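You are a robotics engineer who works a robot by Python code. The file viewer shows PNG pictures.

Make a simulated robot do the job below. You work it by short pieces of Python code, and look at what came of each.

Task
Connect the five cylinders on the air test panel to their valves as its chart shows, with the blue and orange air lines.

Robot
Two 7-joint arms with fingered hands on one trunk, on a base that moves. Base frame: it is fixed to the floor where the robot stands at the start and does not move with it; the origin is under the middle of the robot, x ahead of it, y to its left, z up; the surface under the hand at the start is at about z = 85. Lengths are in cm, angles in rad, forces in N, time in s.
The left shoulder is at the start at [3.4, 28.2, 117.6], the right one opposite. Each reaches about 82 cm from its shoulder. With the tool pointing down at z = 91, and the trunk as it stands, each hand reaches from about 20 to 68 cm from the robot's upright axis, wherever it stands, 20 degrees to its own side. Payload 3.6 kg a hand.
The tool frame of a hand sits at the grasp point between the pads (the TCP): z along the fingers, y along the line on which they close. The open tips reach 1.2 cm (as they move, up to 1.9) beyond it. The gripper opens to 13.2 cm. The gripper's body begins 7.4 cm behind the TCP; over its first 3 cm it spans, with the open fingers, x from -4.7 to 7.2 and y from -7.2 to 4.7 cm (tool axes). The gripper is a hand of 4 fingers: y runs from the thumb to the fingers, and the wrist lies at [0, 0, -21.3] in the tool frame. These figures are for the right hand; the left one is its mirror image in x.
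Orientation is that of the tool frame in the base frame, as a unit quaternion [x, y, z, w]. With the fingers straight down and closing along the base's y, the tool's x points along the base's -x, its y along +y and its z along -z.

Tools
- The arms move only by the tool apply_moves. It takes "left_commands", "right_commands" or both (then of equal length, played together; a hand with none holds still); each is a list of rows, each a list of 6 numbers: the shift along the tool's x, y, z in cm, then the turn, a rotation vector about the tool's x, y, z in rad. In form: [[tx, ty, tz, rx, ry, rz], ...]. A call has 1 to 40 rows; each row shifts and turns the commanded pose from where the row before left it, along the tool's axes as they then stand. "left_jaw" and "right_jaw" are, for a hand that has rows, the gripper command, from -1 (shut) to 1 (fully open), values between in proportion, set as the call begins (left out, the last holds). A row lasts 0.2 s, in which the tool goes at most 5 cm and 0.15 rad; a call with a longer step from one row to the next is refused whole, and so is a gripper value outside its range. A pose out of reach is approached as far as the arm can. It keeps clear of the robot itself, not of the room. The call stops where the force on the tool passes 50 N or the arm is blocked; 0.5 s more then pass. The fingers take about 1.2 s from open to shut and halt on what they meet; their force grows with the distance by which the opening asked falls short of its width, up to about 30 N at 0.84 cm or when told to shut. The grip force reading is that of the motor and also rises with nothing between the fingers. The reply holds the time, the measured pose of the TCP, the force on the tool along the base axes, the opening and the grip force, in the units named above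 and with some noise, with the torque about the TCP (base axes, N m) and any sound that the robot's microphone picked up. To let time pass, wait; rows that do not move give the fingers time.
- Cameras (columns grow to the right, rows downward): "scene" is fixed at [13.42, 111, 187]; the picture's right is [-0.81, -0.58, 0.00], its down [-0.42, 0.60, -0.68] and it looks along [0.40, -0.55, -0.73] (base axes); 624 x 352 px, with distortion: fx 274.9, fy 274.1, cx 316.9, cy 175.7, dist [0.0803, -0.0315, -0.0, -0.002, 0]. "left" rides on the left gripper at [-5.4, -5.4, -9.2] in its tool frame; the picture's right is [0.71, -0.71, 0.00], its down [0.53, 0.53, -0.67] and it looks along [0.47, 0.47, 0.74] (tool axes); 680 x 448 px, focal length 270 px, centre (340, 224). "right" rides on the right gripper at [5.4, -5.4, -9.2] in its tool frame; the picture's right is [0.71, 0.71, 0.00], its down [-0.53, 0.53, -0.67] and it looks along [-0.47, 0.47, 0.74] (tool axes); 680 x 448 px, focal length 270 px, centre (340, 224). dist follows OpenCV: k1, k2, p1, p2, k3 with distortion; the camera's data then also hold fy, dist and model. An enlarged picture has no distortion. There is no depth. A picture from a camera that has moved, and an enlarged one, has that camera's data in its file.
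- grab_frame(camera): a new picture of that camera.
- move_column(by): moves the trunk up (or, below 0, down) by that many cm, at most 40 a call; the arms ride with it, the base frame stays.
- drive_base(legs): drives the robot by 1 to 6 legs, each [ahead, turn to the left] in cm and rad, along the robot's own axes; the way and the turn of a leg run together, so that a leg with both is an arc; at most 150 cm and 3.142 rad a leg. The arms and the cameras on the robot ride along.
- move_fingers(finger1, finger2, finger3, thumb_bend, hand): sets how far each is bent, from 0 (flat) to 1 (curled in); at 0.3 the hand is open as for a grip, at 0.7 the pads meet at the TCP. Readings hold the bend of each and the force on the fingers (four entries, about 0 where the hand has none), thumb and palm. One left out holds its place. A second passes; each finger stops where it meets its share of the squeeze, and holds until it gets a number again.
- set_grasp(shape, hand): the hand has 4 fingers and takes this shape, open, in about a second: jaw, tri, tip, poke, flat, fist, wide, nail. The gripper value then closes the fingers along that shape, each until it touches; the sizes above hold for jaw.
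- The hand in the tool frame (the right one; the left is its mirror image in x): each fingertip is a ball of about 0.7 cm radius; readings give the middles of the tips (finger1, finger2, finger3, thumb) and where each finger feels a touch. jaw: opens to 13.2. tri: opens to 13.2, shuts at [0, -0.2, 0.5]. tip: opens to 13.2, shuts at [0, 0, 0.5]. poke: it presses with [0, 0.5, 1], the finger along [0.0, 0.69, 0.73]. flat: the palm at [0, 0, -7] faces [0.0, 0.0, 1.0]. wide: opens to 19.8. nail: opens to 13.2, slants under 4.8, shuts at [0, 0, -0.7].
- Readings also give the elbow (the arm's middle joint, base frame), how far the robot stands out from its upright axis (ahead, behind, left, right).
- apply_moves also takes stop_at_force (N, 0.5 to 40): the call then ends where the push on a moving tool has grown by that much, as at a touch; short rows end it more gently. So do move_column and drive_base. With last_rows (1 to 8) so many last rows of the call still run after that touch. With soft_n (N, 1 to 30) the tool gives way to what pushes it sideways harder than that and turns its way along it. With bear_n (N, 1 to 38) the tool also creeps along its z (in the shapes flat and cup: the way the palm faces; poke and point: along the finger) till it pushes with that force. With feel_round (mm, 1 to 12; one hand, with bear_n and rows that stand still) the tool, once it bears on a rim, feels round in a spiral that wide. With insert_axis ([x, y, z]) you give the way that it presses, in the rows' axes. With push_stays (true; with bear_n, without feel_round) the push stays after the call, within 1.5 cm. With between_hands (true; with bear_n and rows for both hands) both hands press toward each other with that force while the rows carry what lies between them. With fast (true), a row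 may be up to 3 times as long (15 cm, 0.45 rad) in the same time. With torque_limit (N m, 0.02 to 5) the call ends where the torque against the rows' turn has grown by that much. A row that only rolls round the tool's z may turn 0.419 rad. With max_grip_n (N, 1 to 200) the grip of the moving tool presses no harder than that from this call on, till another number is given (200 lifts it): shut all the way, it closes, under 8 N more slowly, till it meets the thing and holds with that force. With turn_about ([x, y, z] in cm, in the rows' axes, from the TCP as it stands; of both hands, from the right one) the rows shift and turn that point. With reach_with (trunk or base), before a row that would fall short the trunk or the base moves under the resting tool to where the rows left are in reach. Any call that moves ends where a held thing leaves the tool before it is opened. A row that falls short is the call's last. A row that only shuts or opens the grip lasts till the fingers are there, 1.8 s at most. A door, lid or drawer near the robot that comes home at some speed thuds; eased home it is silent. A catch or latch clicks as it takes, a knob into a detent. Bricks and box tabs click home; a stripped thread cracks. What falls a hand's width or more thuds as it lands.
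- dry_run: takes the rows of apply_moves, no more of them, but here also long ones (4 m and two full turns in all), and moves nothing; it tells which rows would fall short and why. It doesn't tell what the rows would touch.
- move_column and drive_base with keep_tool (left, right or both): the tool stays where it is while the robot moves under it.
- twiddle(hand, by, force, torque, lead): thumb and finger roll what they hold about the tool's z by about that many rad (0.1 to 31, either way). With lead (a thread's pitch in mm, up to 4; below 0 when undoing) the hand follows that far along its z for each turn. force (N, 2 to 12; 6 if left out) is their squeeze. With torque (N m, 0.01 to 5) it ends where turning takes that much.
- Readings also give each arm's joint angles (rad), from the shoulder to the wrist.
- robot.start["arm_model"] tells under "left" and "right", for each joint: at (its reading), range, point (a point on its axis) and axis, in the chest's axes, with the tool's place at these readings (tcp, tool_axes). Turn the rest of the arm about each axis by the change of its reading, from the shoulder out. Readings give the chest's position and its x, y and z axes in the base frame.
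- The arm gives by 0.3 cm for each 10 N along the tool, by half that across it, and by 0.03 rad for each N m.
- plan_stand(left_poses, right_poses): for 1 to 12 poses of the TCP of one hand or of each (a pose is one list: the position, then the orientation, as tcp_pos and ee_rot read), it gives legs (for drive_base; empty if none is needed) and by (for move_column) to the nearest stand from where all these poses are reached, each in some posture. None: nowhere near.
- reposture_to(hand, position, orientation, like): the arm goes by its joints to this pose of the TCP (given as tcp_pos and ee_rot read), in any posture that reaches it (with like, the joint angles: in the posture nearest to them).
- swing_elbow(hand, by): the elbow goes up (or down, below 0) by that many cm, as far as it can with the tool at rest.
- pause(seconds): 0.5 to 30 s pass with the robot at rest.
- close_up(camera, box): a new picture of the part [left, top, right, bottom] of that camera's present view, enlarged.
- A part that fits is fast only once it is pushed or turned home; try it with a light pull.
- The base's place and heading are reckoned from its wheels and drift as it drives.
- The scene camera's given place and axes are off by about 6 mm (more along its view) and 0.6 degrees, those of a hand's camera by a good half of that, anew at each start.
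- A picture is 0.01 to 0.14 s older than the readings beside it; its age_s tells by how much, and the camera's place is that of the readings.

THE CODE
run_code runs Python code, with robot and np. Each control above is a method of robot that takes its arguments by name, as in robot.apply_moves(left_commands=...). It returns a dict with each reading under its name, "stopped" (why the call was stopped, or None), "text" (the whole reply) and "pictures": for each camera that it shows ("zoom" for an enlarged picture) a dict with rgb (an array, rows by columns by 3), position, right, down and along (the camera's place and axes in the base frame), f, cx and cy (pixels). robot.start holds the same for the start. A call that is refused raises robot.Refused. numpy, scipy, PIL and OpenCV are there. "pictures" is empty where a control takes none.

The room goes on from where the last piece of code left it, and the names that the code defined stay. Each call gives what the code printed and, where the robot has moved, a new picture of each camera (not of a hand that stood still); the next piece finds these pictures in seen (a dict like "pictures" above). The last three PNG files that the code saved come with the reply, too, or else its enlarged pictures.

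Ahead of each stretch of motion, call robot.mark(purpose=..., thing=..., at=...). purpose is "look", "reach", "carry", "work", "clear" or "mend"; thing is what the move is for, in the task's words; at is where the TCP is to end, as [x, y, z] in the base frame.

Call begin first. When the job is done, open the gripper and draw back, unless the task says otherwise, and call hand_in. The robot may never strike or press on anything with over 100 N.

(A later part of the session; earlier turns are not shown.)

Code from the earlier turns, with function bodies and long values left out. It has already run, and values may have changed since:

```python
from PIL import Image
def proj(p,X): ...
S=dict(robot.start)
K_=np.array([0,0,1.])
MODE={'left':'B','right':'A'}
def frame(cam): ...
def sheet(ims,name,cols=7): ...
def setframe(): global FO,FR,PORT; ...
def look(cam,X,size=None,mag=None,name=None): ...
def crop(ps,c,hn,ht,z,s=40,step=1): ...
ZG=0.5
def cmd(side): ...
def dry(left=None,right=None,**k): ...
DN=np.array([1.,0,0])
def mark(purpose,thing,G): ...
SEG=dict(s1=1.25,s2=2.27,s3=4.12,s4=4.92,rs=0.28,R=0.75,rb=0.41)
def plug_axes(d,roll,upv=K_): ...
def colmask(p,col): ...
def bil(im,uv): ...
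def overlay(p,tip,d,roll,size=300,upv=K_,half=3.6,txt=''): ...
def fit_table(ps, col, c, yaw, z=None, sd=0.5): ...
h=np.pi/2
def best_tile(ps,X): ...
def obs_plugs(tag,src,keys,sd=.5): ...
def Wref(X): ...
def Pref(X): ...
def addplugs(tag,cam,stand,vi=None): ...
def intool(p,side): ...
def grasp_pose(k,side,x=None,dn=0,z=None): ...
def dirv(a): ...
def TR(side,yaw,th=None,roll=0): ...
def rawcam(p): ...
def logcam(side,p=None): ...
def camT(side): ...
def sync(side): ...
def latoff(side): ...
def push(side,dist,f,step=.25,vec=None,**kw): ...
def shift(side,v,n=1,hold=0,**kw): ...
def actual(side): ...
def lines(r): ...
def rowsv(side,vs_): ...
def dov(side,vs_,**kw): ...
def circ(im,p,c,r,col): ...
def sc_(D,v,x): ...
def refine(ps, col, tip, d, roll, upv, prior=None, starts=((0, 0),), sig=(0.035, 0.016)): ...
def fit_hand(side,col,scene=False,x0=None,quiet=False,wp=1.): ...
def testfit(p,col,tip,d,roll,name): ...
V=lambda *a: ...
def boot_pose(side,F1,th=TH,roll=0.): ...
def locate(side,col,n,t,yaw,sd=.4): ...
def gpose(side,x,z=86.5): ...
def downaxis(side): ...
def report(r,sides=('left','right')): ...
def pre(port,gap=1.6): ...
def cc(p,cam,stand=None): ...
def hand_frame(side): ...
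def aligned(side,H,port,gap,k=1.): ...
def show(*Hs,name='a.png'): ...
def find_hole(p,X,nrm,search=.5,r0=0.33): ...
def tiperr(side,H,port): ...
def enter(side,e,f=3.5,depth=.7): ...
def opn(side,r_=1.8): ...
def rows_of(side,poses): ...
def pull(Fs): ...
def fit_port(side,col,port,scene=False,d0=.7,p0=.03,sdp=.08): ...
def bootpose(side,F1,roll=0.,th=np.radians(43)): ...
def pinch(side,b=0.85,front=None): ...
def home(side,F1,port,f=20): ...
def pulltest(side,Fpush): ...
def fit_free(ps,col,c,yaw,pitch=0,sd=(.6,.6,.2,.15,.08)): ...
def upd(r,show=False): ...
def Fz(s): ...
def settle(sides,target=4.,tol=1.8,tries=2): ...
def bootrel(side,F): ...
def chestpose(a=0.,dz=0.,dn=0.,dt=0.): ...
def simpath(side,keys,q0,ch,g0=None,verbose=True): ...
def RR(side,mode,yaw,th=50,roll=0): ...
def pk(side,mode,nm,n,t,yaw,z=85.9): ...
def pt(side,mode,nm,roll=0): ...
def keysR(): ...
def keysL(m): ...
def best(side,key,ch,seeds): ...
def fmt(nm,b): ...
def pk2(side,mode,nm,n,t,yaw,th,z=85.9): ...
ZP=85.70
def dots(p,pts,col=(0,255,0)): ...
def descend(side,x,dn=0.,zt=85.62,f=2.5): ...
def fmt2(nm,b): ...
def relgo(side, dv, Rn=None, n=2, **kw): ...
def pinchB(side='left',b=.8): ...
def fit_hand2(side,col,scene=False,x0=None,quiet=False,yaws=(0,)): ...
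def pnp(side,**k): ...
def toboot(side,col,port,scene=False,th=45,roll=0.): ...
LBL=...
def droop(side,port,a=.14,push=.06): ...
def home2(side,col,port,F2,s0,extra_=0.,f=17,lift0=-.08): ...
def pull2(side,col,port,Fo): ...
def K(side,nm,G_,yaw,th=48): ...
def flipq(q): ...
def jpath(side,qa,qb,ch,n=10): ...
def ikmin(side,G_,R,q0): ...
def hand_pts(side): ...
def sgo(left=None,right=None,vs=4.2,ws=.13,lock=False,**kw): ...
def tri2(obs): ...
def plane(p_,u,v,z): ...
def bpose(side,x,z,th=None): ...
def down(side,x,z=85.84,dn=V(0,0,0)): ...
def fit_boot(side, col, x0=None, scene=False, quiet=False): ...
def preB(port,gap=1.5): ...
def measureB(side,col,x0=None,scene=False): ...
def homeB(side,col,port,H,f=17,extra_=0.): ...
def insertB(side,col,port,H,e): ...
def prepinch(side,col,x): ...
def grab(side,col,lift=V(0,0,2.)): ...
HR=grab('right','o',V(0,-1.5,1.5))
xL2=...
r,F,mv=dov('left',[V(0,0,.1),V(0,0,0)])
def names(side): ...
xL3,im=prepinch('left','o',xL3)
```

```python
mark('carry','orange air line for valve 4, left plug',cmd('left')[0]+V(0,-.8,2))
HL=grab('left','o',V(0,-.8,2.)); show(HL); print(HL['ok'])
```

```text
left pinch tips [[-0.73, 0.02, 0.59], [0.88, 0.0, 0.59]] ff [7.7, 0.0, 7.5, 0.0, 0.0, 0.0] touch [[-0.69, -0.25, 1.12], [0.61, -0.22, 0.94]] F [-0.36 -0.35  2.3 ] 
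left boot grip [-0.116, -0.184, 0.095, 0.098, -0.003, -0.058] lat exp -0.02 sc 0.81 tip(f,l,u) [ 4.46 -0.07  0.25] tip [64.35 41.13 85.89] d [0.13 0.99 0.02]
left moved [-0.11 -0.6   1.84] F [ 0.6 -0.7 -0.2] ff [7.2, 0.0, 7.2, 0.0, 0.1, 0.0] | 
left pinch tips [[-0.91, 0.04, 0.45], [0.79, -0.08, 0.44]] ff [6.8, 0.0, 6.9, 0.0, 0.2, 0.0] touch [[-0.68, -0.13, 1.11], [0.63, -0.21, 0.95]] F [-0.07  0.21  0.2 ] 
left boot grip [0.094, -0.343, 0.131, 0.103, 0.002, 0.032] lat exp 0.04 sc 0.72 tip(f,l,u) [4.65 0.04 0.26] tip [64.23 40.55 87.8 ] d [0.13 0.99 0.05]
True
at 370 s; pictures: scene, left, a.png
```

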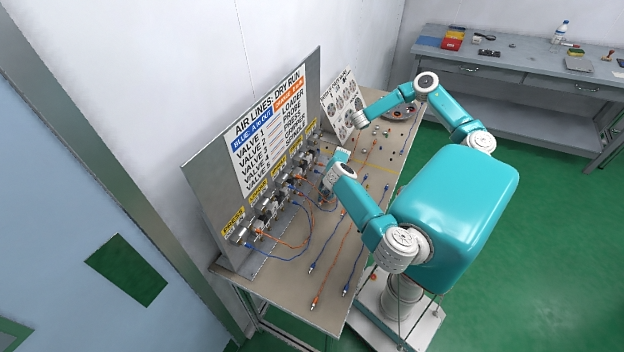

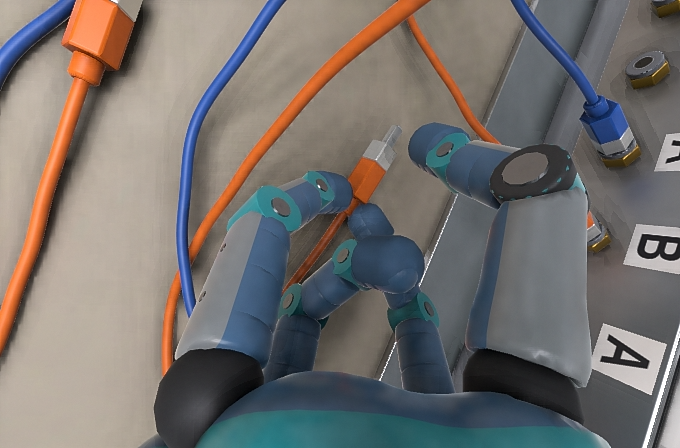

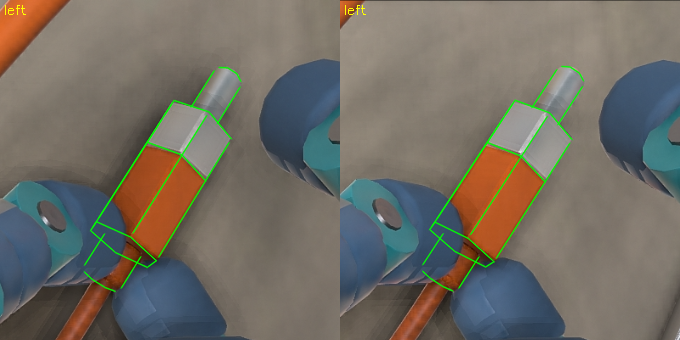

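```python
t43=np.radians(43.5)
wl=[(V(64,33.8,90.3),TR('left',1.15,t43)),(V(65.5,31,92.2),TR('left',.5,t43)),(preB('4B'),TR('left',0,t43))]
wr=[(V(62.5,-1,105),TR('right',-1.0,np.radians(51))),(V(65,8.5,105.5),TR('right',-.4,np.radians(48))),(preB('GrI'),TR('right',0,np.radians(46)))]
mark('carry','orange air line to valve 4 B and GRIPPER IN',preB('4B'))
r=sgo(wl,wr,vs=3.0,ws=.11,lock=True)
if r:
    report(r)
    HL=measureB('left','o',HL['x']); HR=measureB('right','o',HR['x']); show(HL,HR)
    z=look('scene',V(62,20,92),mag=3); Image.fromarray(z['rgb']).save('c.png')
```

```text
>> left joints allow a turn about the tool's z of: [1.571, -5.061] | right joints allow a turn about the tool's z of: [6.109, -2.269]
left G [68.42 29.96 91.98] err [-0.08  0.07 -0.24] rot [0.003, 0.001, 0.008] F [-0.33 -0.15 -0.3 ] q [1.887, 0.284, -1.998, 1.658, 1.079, -1.208, -0.869] ff [6.7, 0.0, 6.5, 0.0, 0.0, 0.1] bend [0.69, 1.0, 0.69, 0.5]
right G [ 68.54  13.01 104.79] err [ 0.05 -0.01  0.05] rot [0.003, -0.003, -0.004] F [ 1.22 -0.59 -0.6 ] q [1.866, 0.916, -1.805, 1.925, 0.939, -0.848, -1.644] ff [6.6, 0.0, 6.5, 0.0, 0.0, 0.0] bend [0.69, 1.0, 0.69, 0.5]
left [68.45 29.81 92.13] F [-0.33 -0.15 -0.3 ] [6.7, 0.0, 6.5, 0.0, 0.0, 0.1] [[-0.91, 0.04, 0.45], [-0.02, -1.59, -3.92], [0.79, -0.08, 0.44], [0.03, -3.98, 0.53]] [[-0.7, -0.16, 1.15], None, [0.64, -0.21, 1.11], None]
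right [ 68.56  13.   104.62] F [ 1.22 -0.59 -0.6 ] [6.6, 0.0, 6.5, 0.0, 0.0, 0.0] [[0.86, 0.04, 0.52], [-0.03, -1.69, -3.84], [-0.88, 0.03, 0.45], [-0.01, -3.95, 0.46]] [[0.68, -0.22, 1.03], None, [-0.61, -0.23, 1.16], None]
left pnp [('4B', 0.89)] off [-0.12  0.   -0.09] cost 1.1
left boot grip [0.099, -0.337, 0.206, -0.003, 0.01, 0.001] lat exp 0.04 sc 0.87 tip(f,l,u) [4.6  0.05 0.6 ] tip [72.96 29.88 92.25] d [0.99 0.01 0.12]
right pnp [('GrI', 0.88)] off [-0.02  0.04  0.  ] cost 0.1
right boot grip [0.05, -0.318, 0.143, -0.043, 0.001, -0.048] lat exp -0.01 sc 1.15 tip(f,l,u) [ 4.6  -0.04  0.34] tip [ 73.15  12.98 104.8 ] d [ 0.99 -0.    0.11]
at 373 s; pictures: scene, right, left, a.png, c.png
```

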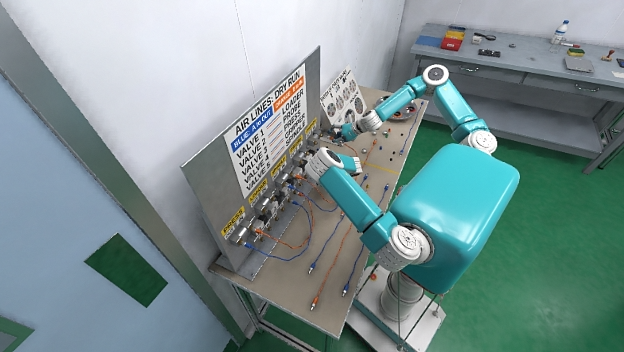

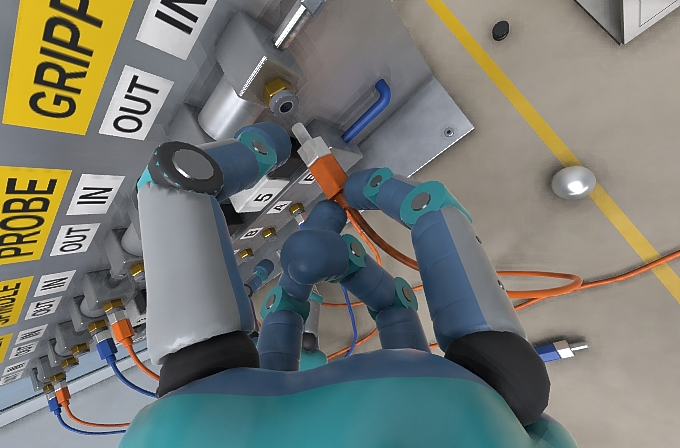

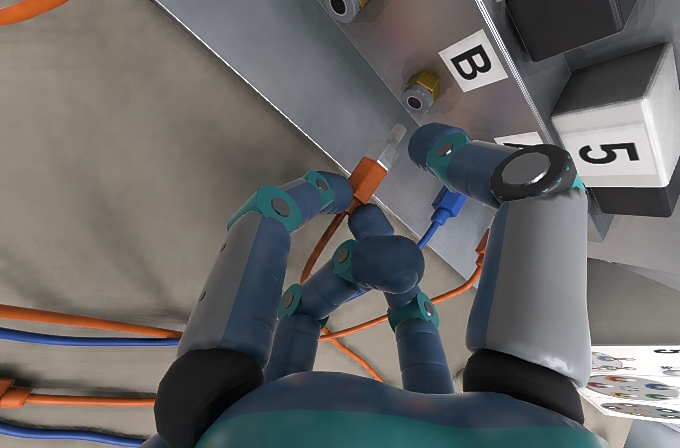

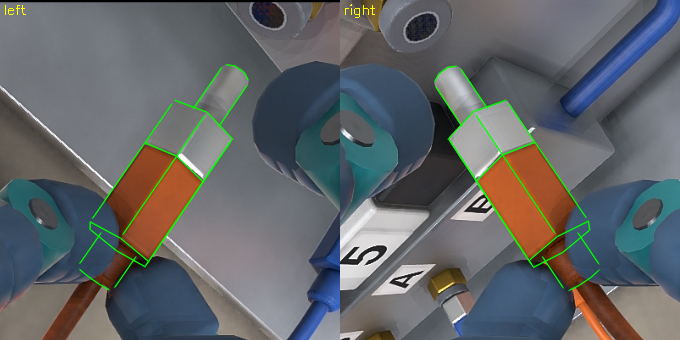

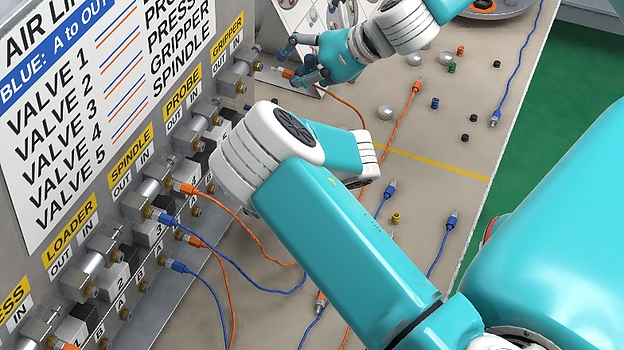

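```python
aL=aligned('left',HL,'4B',.4,k=.8); aR=aligned('right',HR,'GrI',.4,k=.9)
mark('carry','orange air line plugs to valve 4 B and GRIPPER IN',aL[0])
r=sgo([aL],[aR],vs=1.2,ws=.05)
HL=measureB('left','o',HL['x']); HR=measureB('right','o',HR['x'],scene=True); show(HL,HR)
eL=tiperr('left',HL,'4B'); eR=tiperr('right',HR,'GrI'); print(eL,eR)
```

```text
>> left joints allow a turn about the tool's z of: [2.094, -5.236] | right joints allow a turn about the tool's z of: [6.109, -1.571]
left G [69.6  29.86 92.36] err [ 0.01 -0.01 -0.04] rot [0.001, -0.006, 0.003] F [-0.17  0.23 -0.6 ] q [1.874, 0.337, -1.967, 1.606, 1.169, -1.136, -1.019] ff [6.6, 0.1, 6.6, 0.0, 0.1, 0.0] bend [0.69, 1.0, 0.69, 0.5]
right G [ 69.33  13.19 105.04] err [-0.17  0.15  0.18] rot [-0.005, 0.002, -0.002] F [-0.66  0.3  -0.3 ] q [1.909, 0.874, -1.815, 1.813, 1.185, -0.829, -1.833] ff [6.7, 0.0, 6.6, 0.0, 0.1, 0.0] bend [0.69, 1.0, 0.69, 0.5]
left pnp [('4A', 0.88), ('4B', 0.8)] off [-0.29  0.   -0.06] cost 2.6
left boot grip [0.119, -0.371, 0.217, -0.002, 0.011, -0.01] lat exp 0.06 sc 0.89 tip(f,l,u) [4.61 0.04 0.62] tip [74.13 29.91 92.21] d [1.   0.01 0.04]
right pnp [('GrI', 0.87)] off [-0.01 -0.04 -0.02] cost 0.1
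right boot grip [-0.072, -0.125, 0.14, -0.042, 0.005, -0.142] lat exp -0.04 sc 1.66 tip(f,l,u) [ 4.48 -0.12  0.52] tip [ 73.87  13.04 104.72] d [1. 0. 0.]
[ 0.37 -0.02 -0.14] [ 0.61 -0.02 -0.13]
at 374 s; pictures: scene, right, left, a.png
```

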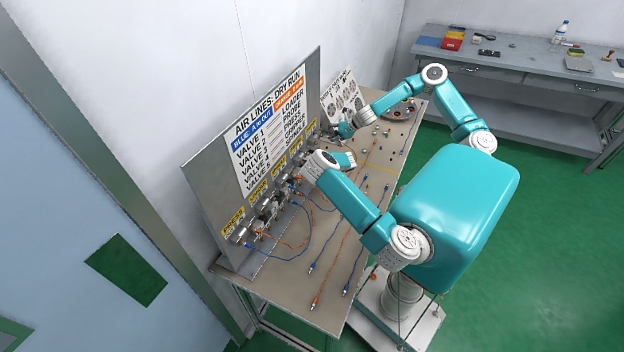

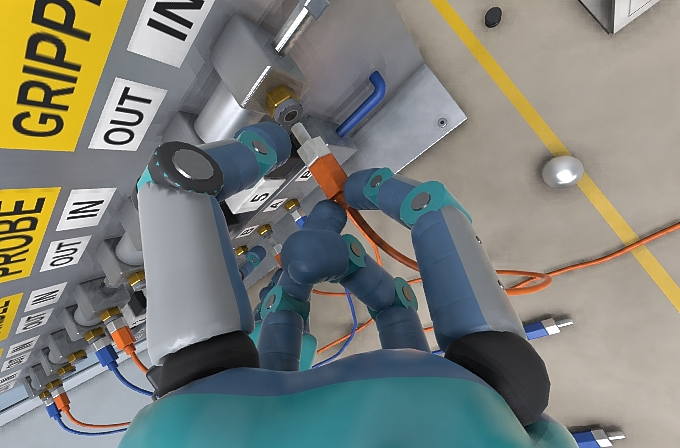

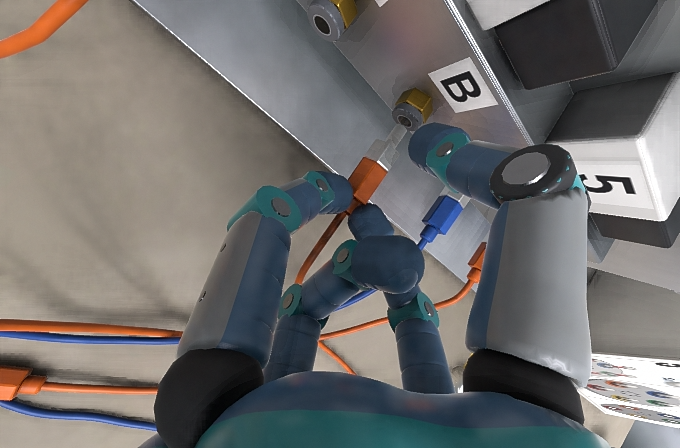

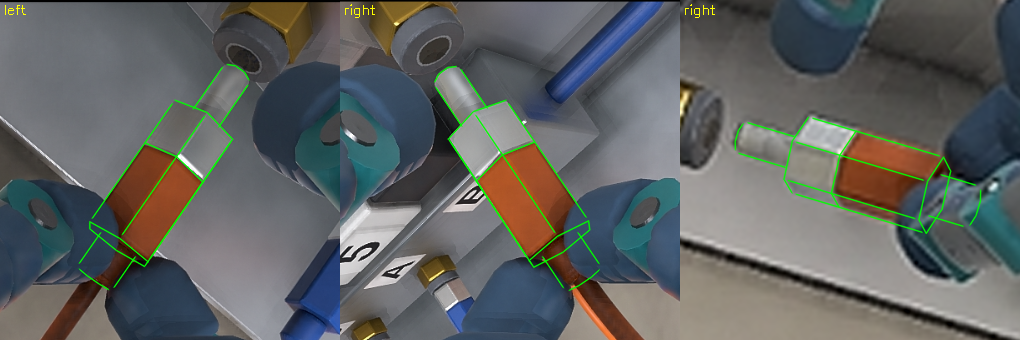

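```python
H2R=insertB('right','o','GrI',HR,V(.55,-.03,-.07)); show(H2R)
```

```text
right moved [ 0.92 -0.23 -0.07] F [-2.64 -0.71 -0.7 ] ff [7.1, 0.0, 7.1, 0.1, 0.0, 0.0] | 
  depth by travel 0.37 [[0.69, -0.25, 0.98], [-0.6, -0.21, 1.08]]
right pnp [('GrO', 0.89)] off [-0.03  0.11  0.06] cost 0.9
right boot grip [0.027, -0.309, 0.133, -0.043, 0.017, -0.06] lat exp -0.02 sc 1.05 tip(f,l,u) [4.59 0.02 0.3 ] tip [ 74.84  13.09 104.51] d [ 1.    0.01 -0.  ]
tip rel. port [ 0.35  0.06 -0.08]
at 376 s; pictures: scene, right, a.png
```

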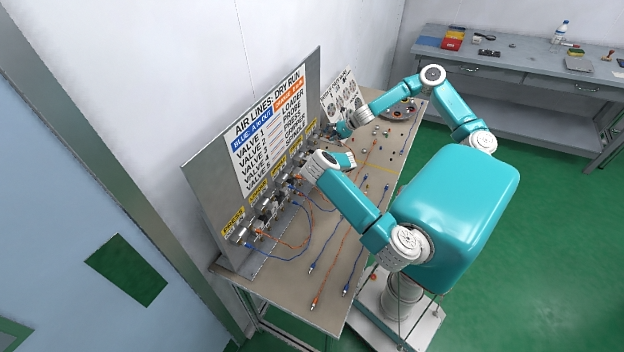

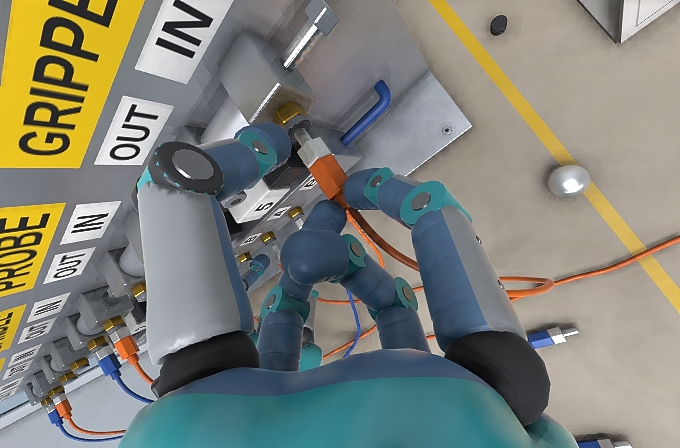

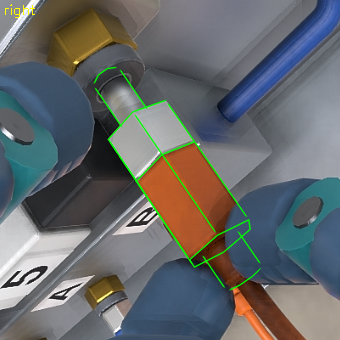

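```python
r,FoR,F3=homeB('right','o','GrI',H2R); show(F3)
```

```text
right moved [1.45 0.01 0.13] F [-16.52  -1.52   1.4 ] ff [15.3, 0.0, 10.9, 0.1, 0.1, 0.0] | heard: snap
   [[0.64, -0.25, 1.07], [-0.7, -0.13, 0.99]] [[0.86, 0.04, 0.52], [-0.88, 0.03, 0.45]]
right pnp [('GrO', 0.88)] off [-0.25  0.07  0.02] cost 2.2
GrI depth 1.36 pitch 0.055 yaw -0.025 roll -0.03 off [-0.01  0.06] sc 0.89 boot [-3.14  0.1  -0.19]
at 378 s; pictures: scene, right, a.png
```

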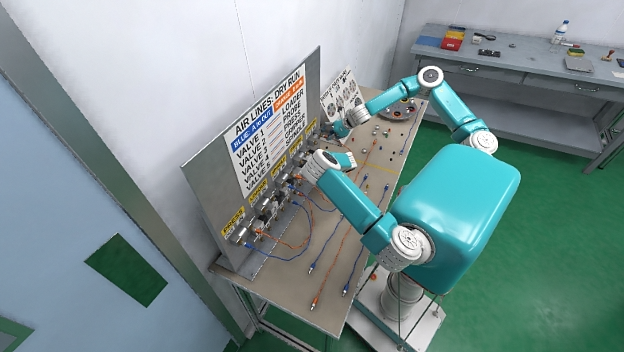

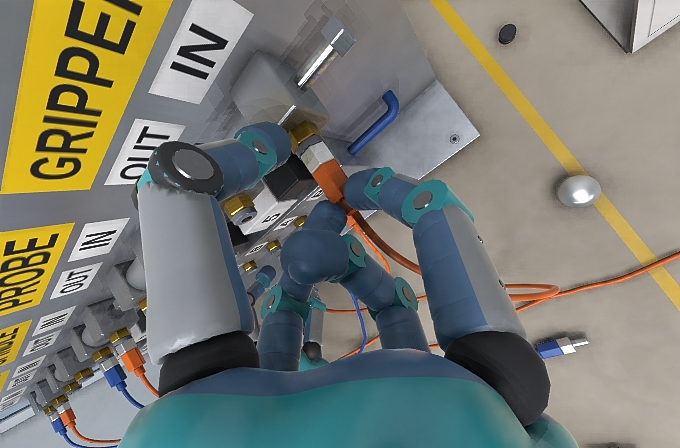

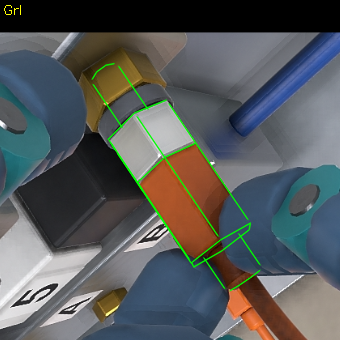

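```python
def pull2(side,col,port,Fo):
    mark('work','%s air line plug in %s (light pull)'%({'o':'orange','b':'blue'}[col],LBL[port]),cmd(side)[0]-DN)
    back=.04*max(0,-Fo[0])+.5
    r,F,mv=dov(side,[V(-back/3,0,-.04)]*3+[V(0,0,0)]*2); pnp(side); F4=fit_port(side,col,port,d0=1.15,p0=0.0,sdp=.04); return F[0],F4
fp,F4=pull2('right','o','GrI',FoR); print(fp)
HL=measureB('left','o',HL['x']); eL=tiperr('left',HL,'4B'); print(eL)
if F4['depth']>1.1:
    H2L=insertB('left','o','4B',HL,.5*(eL+V(.37,-.02,-.14))); show(F4,HL,H2L)
```

```text
right moved [-0.57  0.25 -0.13] F [1.59 0.21 1.68] ff [4.7, 0.0, 4.9, 0.0, 0.0, 0.0] | 
right pnp [('GrO', 0.89)] off [-0.11 -0.04 -0.09] cost 1.0
GrI depth 1.28 pitch 0.069 yaw -0.004 roll -0.05 off [0.08 0.05] sc 0.92 boot [-3.21  0.1  -0.26]
1.5902730356763668
left pnp [('4A', 0.88), ('4B', 0.79)] off [-0.12 -0.03 -0.01] cost 0.7
left boot grip [0.119, -0.385, 0.223, 0.111, 0.001, 0.045] lat exp 0.07 sc 0.85 tip(f,l,u) [4.61 0.05 0.63] tip [74.1  29.97 92.25] d [ 1.   -0.01  0.05]
[ 0.4  -0.08 -0.18]
left moved [ 0.79 -0.11 -0.32] F [ 0.69 -0.11 -1.4 ] ff [6.5, 0.0, 6.6, 0.0, 0.0, 0.1] | stopped in row 6 (left hand): the force on the tool changed by as much as was asked; the commanded pose now lies on the row's line, as far along as th
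  depth by travel 0.41 [[-0.76, -0.18, 1.2], [0.57, -0.22, 1.1]]
left pnp [('4A', 0.88)] off [-0.12  0.   -0.05] cost 0.8
left boot grip [0.109, -0.368, 0.233, -0.003, 0.016, -0.016] lat exp 0.08 sc 0.83 tip(f,l,u) [4.58 0.06 0.69] tip [74.88 29.91 91.96] d [1.   0.01 0.06]
tip rel. port [ 0.38  0.02 -0.11]
at 381 s; pictures: scene, right, left, a.png
```

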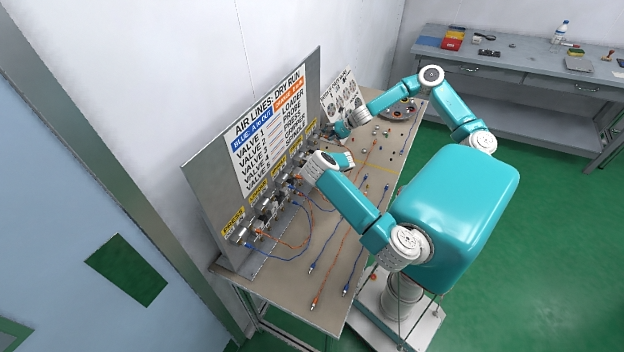

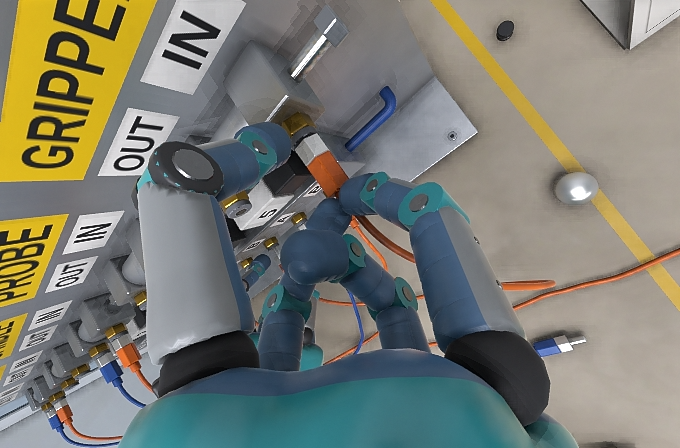

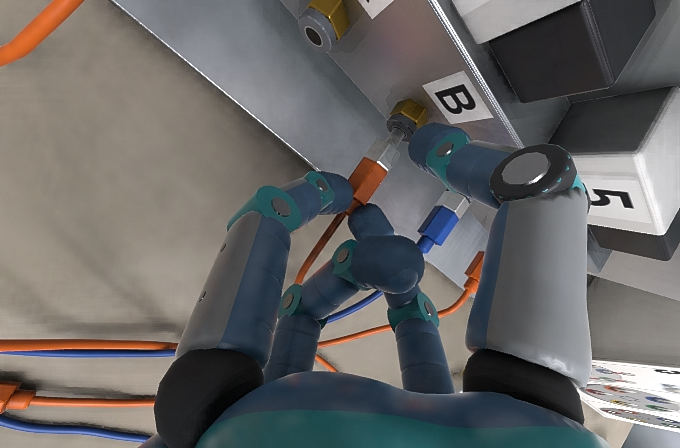

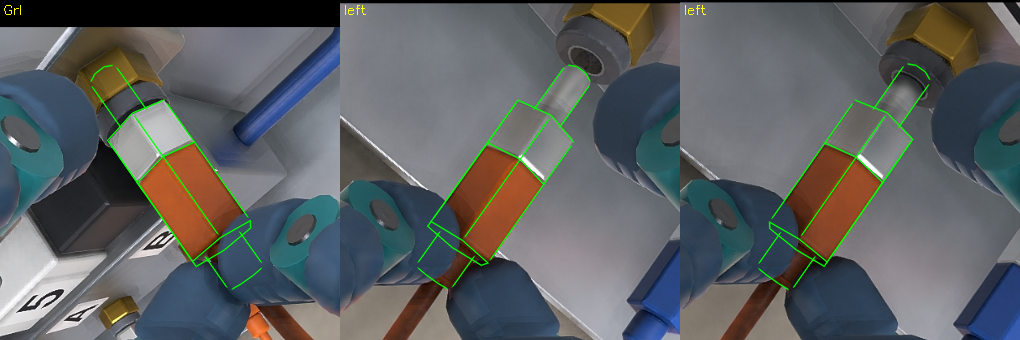

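```python
r,FoL,F3=homeB('left','o','4B',H2L); show(F3)
```

```text
left moved [ 0.7  -0.18  0.26] F [-15.3    0.51   1.2 ] ff [11.6, 0.0, 13.2, 0.1, 0.0, 0.0] | 
   [[-0.67, -0.11, 0.89], [0.61, -0.25, 0.9]] [[-0.91, 0.04, 0.45], [0.7, -0.02, 0.5]]
left pnp [('4A', 0.85)] off [-0.07  0.05 -0.03] cost 0.5
4B depth 0.77 pitch -0.053 yaw -0.016 roll 0.00 off [-0.01 -0.08] sc 0.63 boot [-3.73  0.06  0.16]
at 383 s; pictures: scene, left, a.png
```

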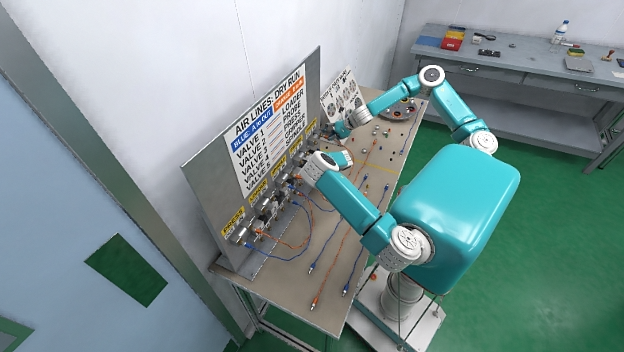

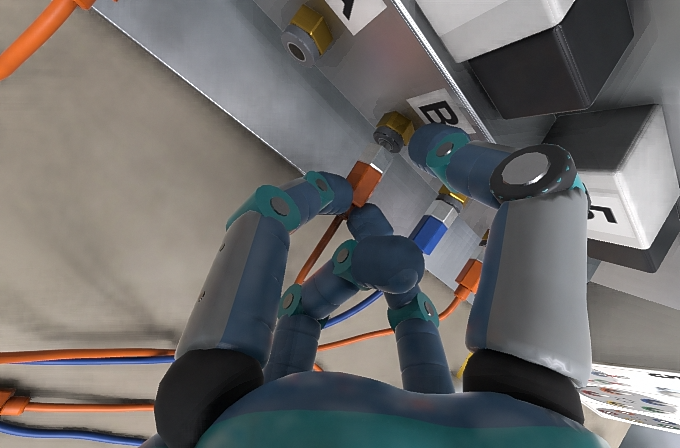

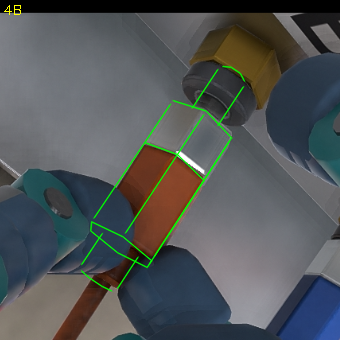

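```python
p=look('left',PORT['4B']-DN*1.6,5.5); Image.fromarray(p['rgb']).resize((1020,672)).save('b.png')
H3=measureB('left','o',H2L['x']); print(-tiperr('left',H3,'4B')); F3b=fit_port('left','o','4B',d0=.7,p0=-.03); show(H3,F3b)
print(actual('left')[0],cmd('left')[0],PORT['4B'])
```

```text
left pnp [('4A', 0.85)] off [-0.07  0.05 -0.03] cost 0.5
left boot grip [-0.139, -0.443, 0.133, -0.009, 0.01, 0.024] lat exp 0.07 sc 0.66 tip(f,l,u) [4.42 0.07 0.17] tip [75.37 29.77 91.69] d [ 1.   -0.   -0.06]
[ 0.87 -0.13 -0.38]
4B depth 0.79 pitch -0.043 yaw -0.007 roll 0.00 off [-0.01 -0.1 ] sc 0.65 boot [-3.7   0.02  0.09]
[71.07 29.7  92.39] [71.07 29.7  92.39] [74.5  29.89 92.07]
at 383 s; pictures: b.png, a.png
```

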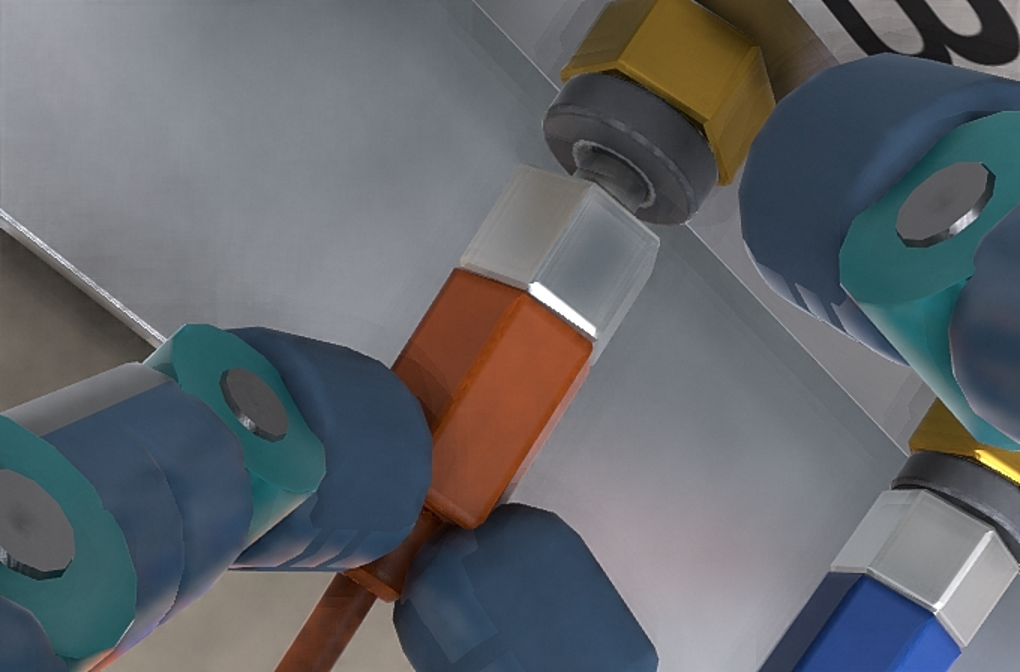

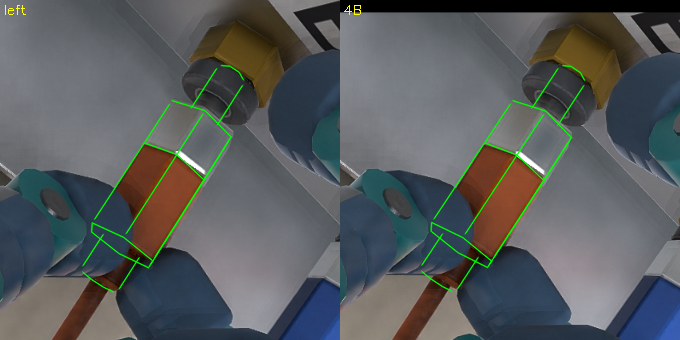

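```python
print(SEG)
from scipy.optimize import least_squares
sx=1020/p['rgb'].shape[1]
pts={('s2',0):(458,267),('s2',1):(530,289),('s2',2):(594,341),('s1',0):(522,164),('s1',1):(595,182),('s1',2):(661,240),('s3',2):(477,528)}
def corner(tip,d,ro,s,i):
    d,e1,e2=plug_axes(d,ro,K_); a=i*np.pi/3; return tip-d*SEG[s]+SEG['R']*(np.cos(a)*e1+np.sin(a)*e2)
X=PORT['4B']
def mkpose(x): return X+V(*x[:3]),np.array([np.cos(x[3])*np.cos(x[4]),np.cos(x[3])*np.sin(x[4]),np.sin(x[3])]),x[5]
for con in (0,1):
  res=[]
  for i0 in range(6):
    for sg in (1,-1):
        def fres(x):
            tip,d,ro=mkpose(x); e=np.concatenate([proj(p,corner(tip,d,ro,s,i0+sg*i))-(np.array(uv)+.5)/sx+.5 for (s,i),uv in pts.items()])
            m=tip+d*((X[0]+.1-tip[0])/d[0])-X
            return np.r_[e,con*m[1:]/.03,ro*1]
        q=least_squares(fres,[.75,0,0,0,0,0]); res.append((q.cost,q.x))
  res.sort(key=lambda a:a[0]); print(res[0]); tip,d,ro=mkpose(res[0][1]); print('boot',tip-4.5*d-X)
  Image.fromarray(overlay(p,tip,d,ro,size=600,half=3)).save('ab'[con]+'.png')
```

```text
{'s1': 1.27, 's2': 2.25, 's3': 4.05, 's4': 4.84, 'rs': 0.3, 'R': 0.75, 'rb': 0.4}
(np.float64(9.247094603487161), array([ 0.95, -0.07, -0.23,  0.01,  0.04, -0.11]))
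boot [-3.55 -0.23 -0.26]
(np.float64(17.63602596562044), array([ 0.87, -0.  , -0.06, -0.01,  0.02, -0.13]))
boot [-3.63 -0.12 -0.03]
at 383 s; pictures: a.png, b.png
```

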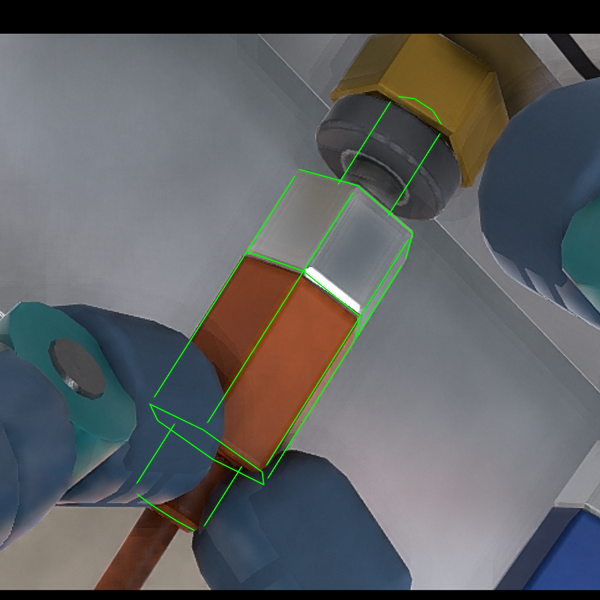

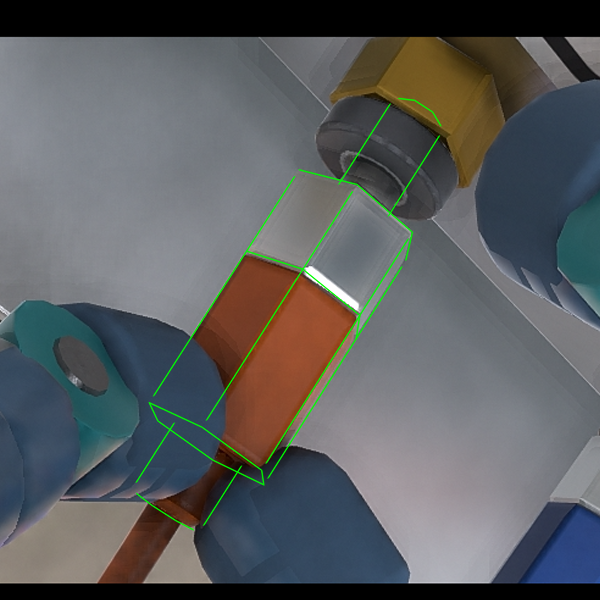

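```python
mark('work','orange air line plug into valve 4 B (push home)',cmd('left')[0]+V(.6,0,0))
r,FoL,mv=dov('left',[V(.18,.04,-.07),V(.18,.03,-.04),V(.2,0,0),V(0,0,0)],stop_at_force=9)
print(r.get('left_touch'),r['left_fingertips']); pnp('left'); F3=fit_port('left','o','4B',d0=1.15,p0=0,sdp=.04); show(F3)
```

```text
left moved [0.5  0.11 0.03] F [-18.93   0.56   3.  ] ff [13.8, 0.0, 14.3, 0.0, 0.1, 0.0] | heard: snap
[[-0.67, -0.1, 0.93], None, [0.53, -0.15, 1.0], None] [[-0.91, 0.04, 0.45], [-0.02, -1.59, -3.92], [0.7, -0.02, 0.5], [0.03, -3.98, 0.53]]
left pnp [('4A', 0.86)] off [-0.19 -0.03 -0.04] cost 1.5
4B depth 1.32 pitch 0.131 yaw 0.084 roll -0.01 off [0.11 0.12] sc 0.72 boot [-3.12 -0.27 -0.47]
at 384 s; pictures: scene, left, a.png
```

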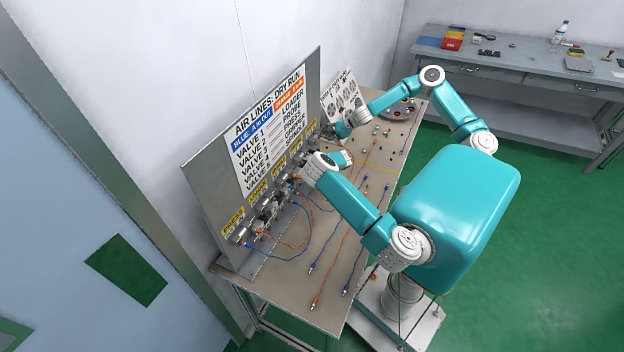

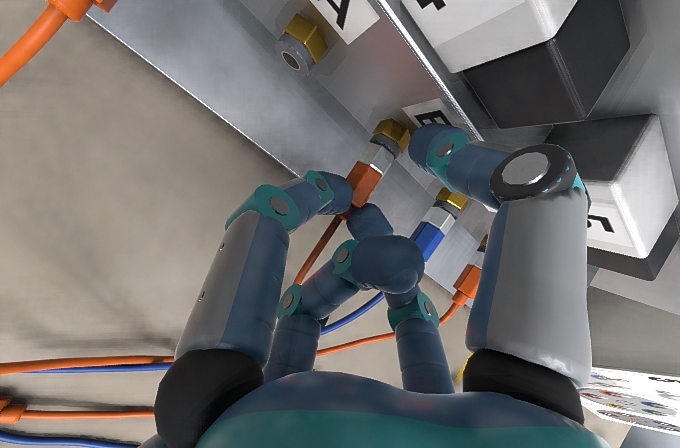

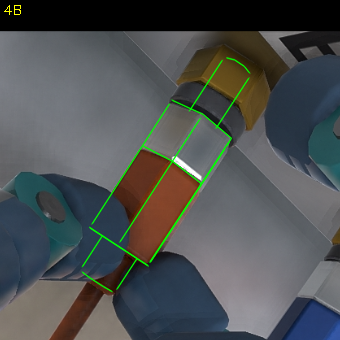

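```python
fp,F4=pull2('left','o','4B',FoL); print(fp); show(F4)
if F4['depth']>1.1:
    mark('clear','orange air line of valve 4',cmd('left')[0])
    opn('left',1.45); opn('right',1.45); report(S)
```

```text
left moved [-0.19  0.12 -0.09] F [-0.73  0.3   2.99] ff [6.3, 0.1, 7.9, 0.0, 0.1, 0.0] | 
left pnp [('4A', 0.87)] off [-0.14 -0.02 -0.04] cost 0.9
4B depth 1.36 pitch 0.189 yaw 0.022 roll -0.02 off [-0.02  0.2 ] sc 0.65 boot [-3.06 -0.12 -0.65]
-0.7325081413294947
left [71.37 30.   92.21] F [ 0.12 -0.02  0.05] [0.0, 0.0, 0.0, 0.1, 0.0, 0.0] [[-1.46, -0.03, 0.43], [-0.02, -1.59, -3.92], [1.55, 0.02, 0.48], [-0.03, -4.05, 0.59]] None
right [ 71.1   13.05 104.67] F [-1.06 -0.45  0.65] [0.2, 0.0, 0.1, 0.0, 0.0, 0.0] [[1.65, 0.02, 0.51], [-0.03, -1.69, -3.84], [-1.49, 0.01, 0.55], [-0.01, -3.95, 0.46]] None
at 388 s; pictures: scene, a.png
```

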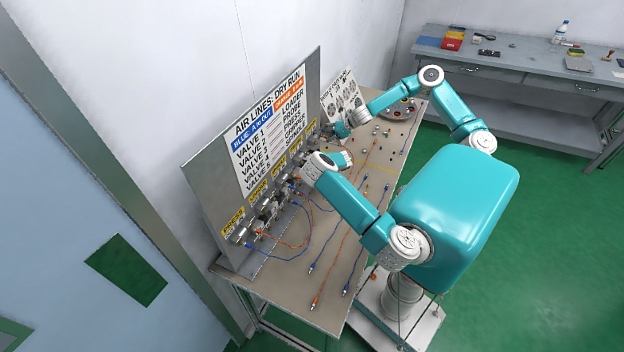

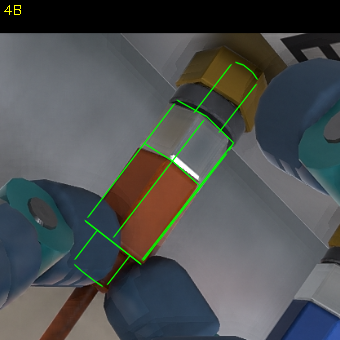

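```python
ims=[]
for nm,(n_,t_,yw) in dict(L7=(54.2,66.3,h),R7=(50.9,11.6,-h)).items():
    zs=look('scene',V(n_,t_,ZP),mag=6); x,sc,pose=fit_table([zs],'b',(n_,t_),yw,sd=.4); print(nm,x,sc); globals()['x'+nm]=x; ims.append(overlay(zs,*pose,size=340,txt=nm))
pr=look('right',V(50.9,11.6,ZP),9); x,sc,pose=fit_table([pr],'b',xR7[:2],xR7[2],sd=.4); print(x,sc); ims.append(overlay(pr,*pose,size=340,txt='right'))
sheet(ims,'a.png',4)
z2=look('scene',V(55,40,86),mag=1.6)
Image.fromarray(crop([z2],(55,35),22,48,85.3,s=13,step=4)).save('c.png')
Image.fromarray(crop([cc(frame('right'),'right')],(56,8),14,18,85.3,s=24,step=2)).save('b.png')
```

```text
L7 [54.22 66.21  1.5 ] 1.07405155478638
R7 [50.92 11.55 -1.63] 0.9570437080014177
[50.96 11.53 -1.63] 1.0361922994271737
at 388 s; pictures: a.png, c.png, b.png
```

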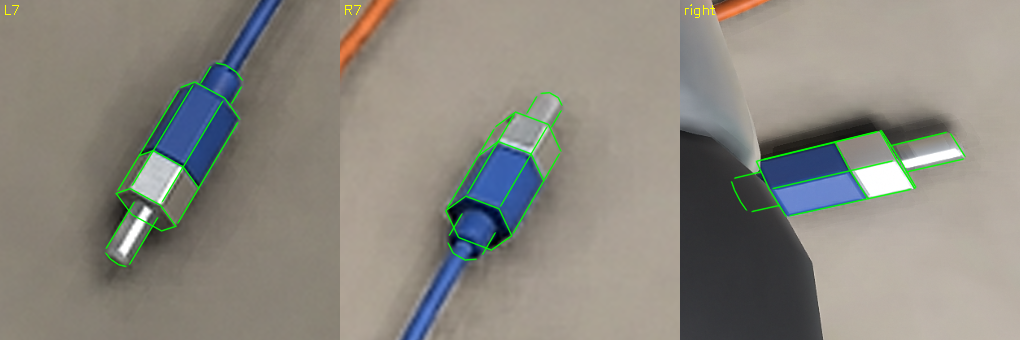

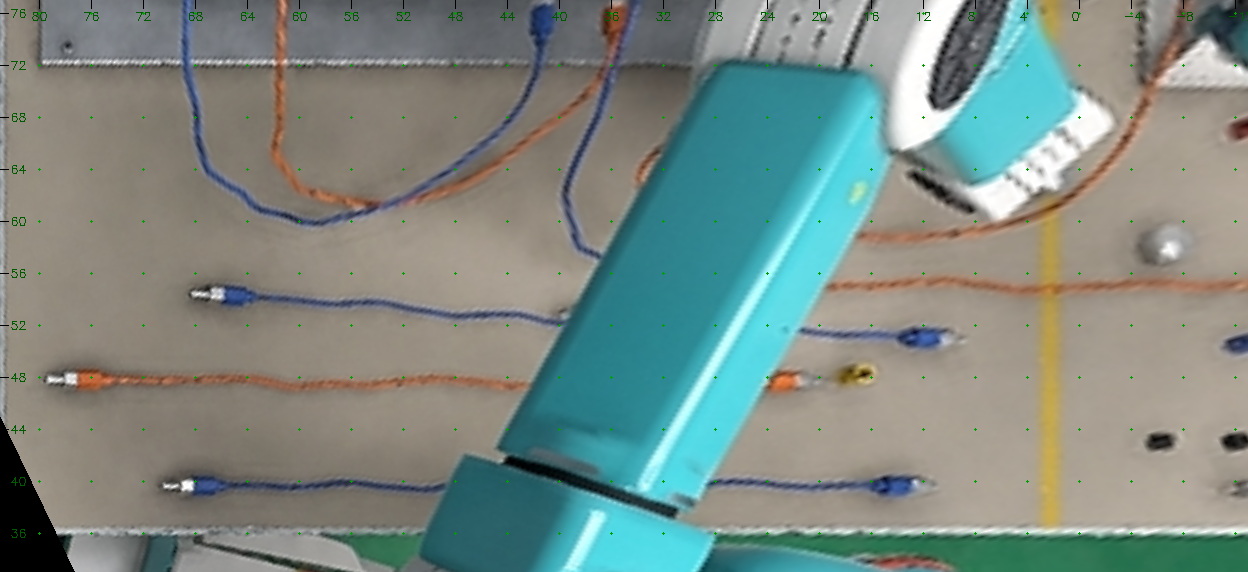

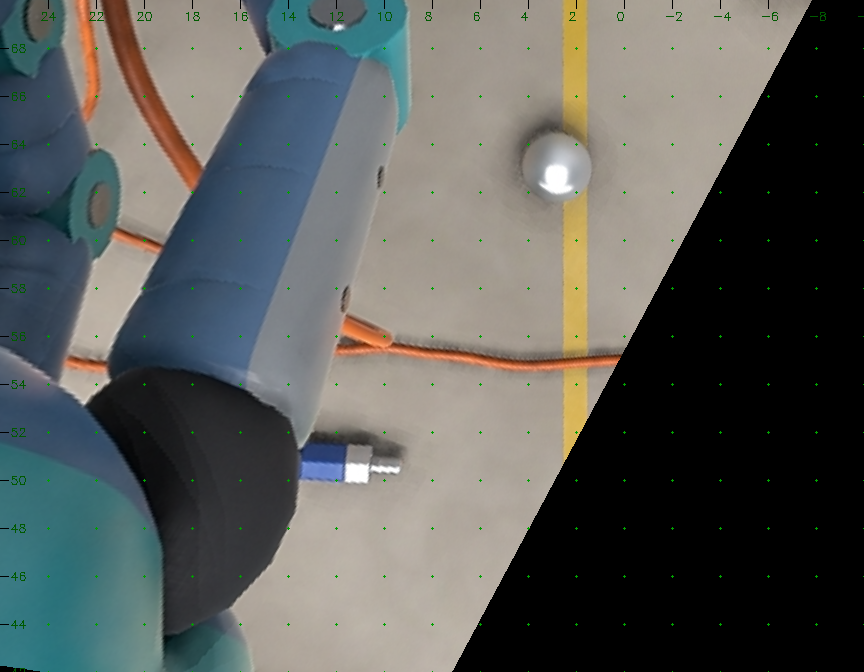

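```python
sync('left'); sync('right'); xR7=np.array([50.94,11.54,-1.63])
gl,Rl=cmd('left'); gr,Rr=cmd('right')
GL,RL=bpose('left',xL7,86.9); GR,RR_=bpose('right',xR7,86.9)
wl=[(gl+V(-2.2,0,3.2),Rl),(V(61,33,101),TR('left',.35,np.radians(42))),(V(55,48,100),TR('left',1.0,np.radians(46))),(V(54,61.5,93),TR('left',1.45)),(GL,RL)]
wr=[(gr+V(-2.2,0,3.2),Rr),(V(62,10,109),TR('right',-.5,np.radians(44))),(V(54,11,104),TR('right',-1.15,np.radians(47))),(V(51,13.5,94),TR('right',-1.58)),(GR,RR_)]
ch=chestpose()
kl=[('w%d'%i,)+w for i,w in enumerate(wl)]+[('up',V(55,58,101),TR('left',1.3)),('m',V(59,42,101),TR('left',.6)),('m2',V(63,35,96),TR('left',.1,None,.2)),('4A',preB('4A'),TR('left',0,np.radians(42),.26))]
kr=[('w%d'%i,)+w for i,w in enumerate(wr)]+[('up',V(53,14,101),TR('right',-1.4)),('m',V(59,16,106),TR('right',-.7)),('GrO',preB('GrO'),TR('right',0,np.radians(42)))]
simpath('left',kl,S['left_joint angles'],ch); simpath('right',kr,S['right_joint angles'],ch)
dry(wl,wr,vs=4.2,ws=.13,lock=True);
```

```text
w0    err 0.0 worst 0.0 mg 0.55 j6 [1.64, 0.44, -1.59, 1.66, 0.99, -1.45, -1.2] elb [ 59.  58. 121.]
  w1    err 0.0 worst 0.0 mg 0.38 j6 [1.97, 0.34, -1.72, 1.81, 1.37, -1.63, -0.67] elb [ 56.  52. 130.]
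  w2    err 0.0 worst 0.0 mg 0.30 j6 [2.01, 0.47, -1.86, 2.07, 1.75, -1.71, -0.01] elb [ 56.  56. 132.]
  w3    err 0.0 worst 0.0 mg 0.28 j6 [1.71, 0.76, -1.98, 2.19, 1.66, -1.72, 0.28] elb [ 60.  67. 125.]
  w4    err 0.0 worst 0.0 mg 0.29 j6 [1.52, 0.77, -1.99, 2.11, 1.5, -1.72, 0.31] elb [ 60.  69. 120.]
  up    err 0.0 worst 0.0 mg 0.24 j6 [1.95, 0.75, -1.92, 2.22, 1.8, -1.76, 0.13] elb [ 58.  65. 132.]
  m     err 0.0 worst 0.0 mg 0.33 j6 [2.05, 0.41, -1.85, 2.02, 1.51, -1.68, -0.33] elb [ 55.  54. 133.]
  m2    err 0.0 worst 0.0 mg 0.37 j6 [1.87, 0.31, -1.84, 1.87, 1.15, -1.63, -0.86] elb [ 57.  52. 127.]
  4A    err 0.0 worst 0.0 mg 0.43 j6 [1.66, 0.4, -1.75, 1.7, 0.99, -1.58, -1.2] elb [ 59.  56. 121.]
  w0    err 0.0 worst 0.0 mg 0.70 j4 [1.62, 0.9, -1.35, 1.82, 1.14, -1.15, -2.03] elb [ 36.  -9. 126.]
  w1    err 0.0 worst 0.0 mg 0.44 j4 [1.78, 0.93, -1.49, 2.07, 1.07, -1.5, -1.35] elb [ 35.  -8. 130.]
  w2    err 0.0 worst 0.0 mg 0.31 j6 [2.01, 0.61, -1.82, 2.04, 1.42, -1.7, -0.52] elb [ 40.   2. 134.]
  w3    err 0.0 worst 0.0 mg 0.26 j6 [1.83, 0.34, -1.9, 1.76, 1.59, -1.75, -0.14] elb [ 44.   7. 126.]
  w4    err 0.0 worst 0.0 mg 0.25 j6 [1.64, 0.25, -1.91, 1.6, 1.48, -1.76, -0.11] elb [ 45.   8. 119.]
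  up    err 0.0 worst 0.0 mg 0.26 j6 [1.99, 0.42, -1.85, 1.85, 1.6, -1.75, -0.32] elb [ 42.   7. 131.]
  m     err 0.0 worst 0.0 mg 0.39 j6 [1.97, 0.63, -1.7, 2.06, 1.16, -1.62, -0.87] elb [ 40.   1. 133.]
  GrO   err 0.0 worst 0.0 mg 0.66 j4 [1.64, 0.76, -1.42, 1.85, 0.99, -1.16, -1.82] elb [ 39.  -5. 125.]
21 rows; every row is in reach
left fingertips at the last pose, as now bent (base frame): [[42.1, 71.6, 86.9], [43.8, 69.5, 91.1], [45.1, 71.8, 86.9], [43.4, 74.4, 89.8]]
right fingertips at the last pose, as now bent (base frame): [[46.5, 21.7, 86.9], [47.9, 24.0, 91.1], [49.6, 22.0, 86.9], [48.4, 19.2, 89.9]]
at 388 s; pictures: scene
```

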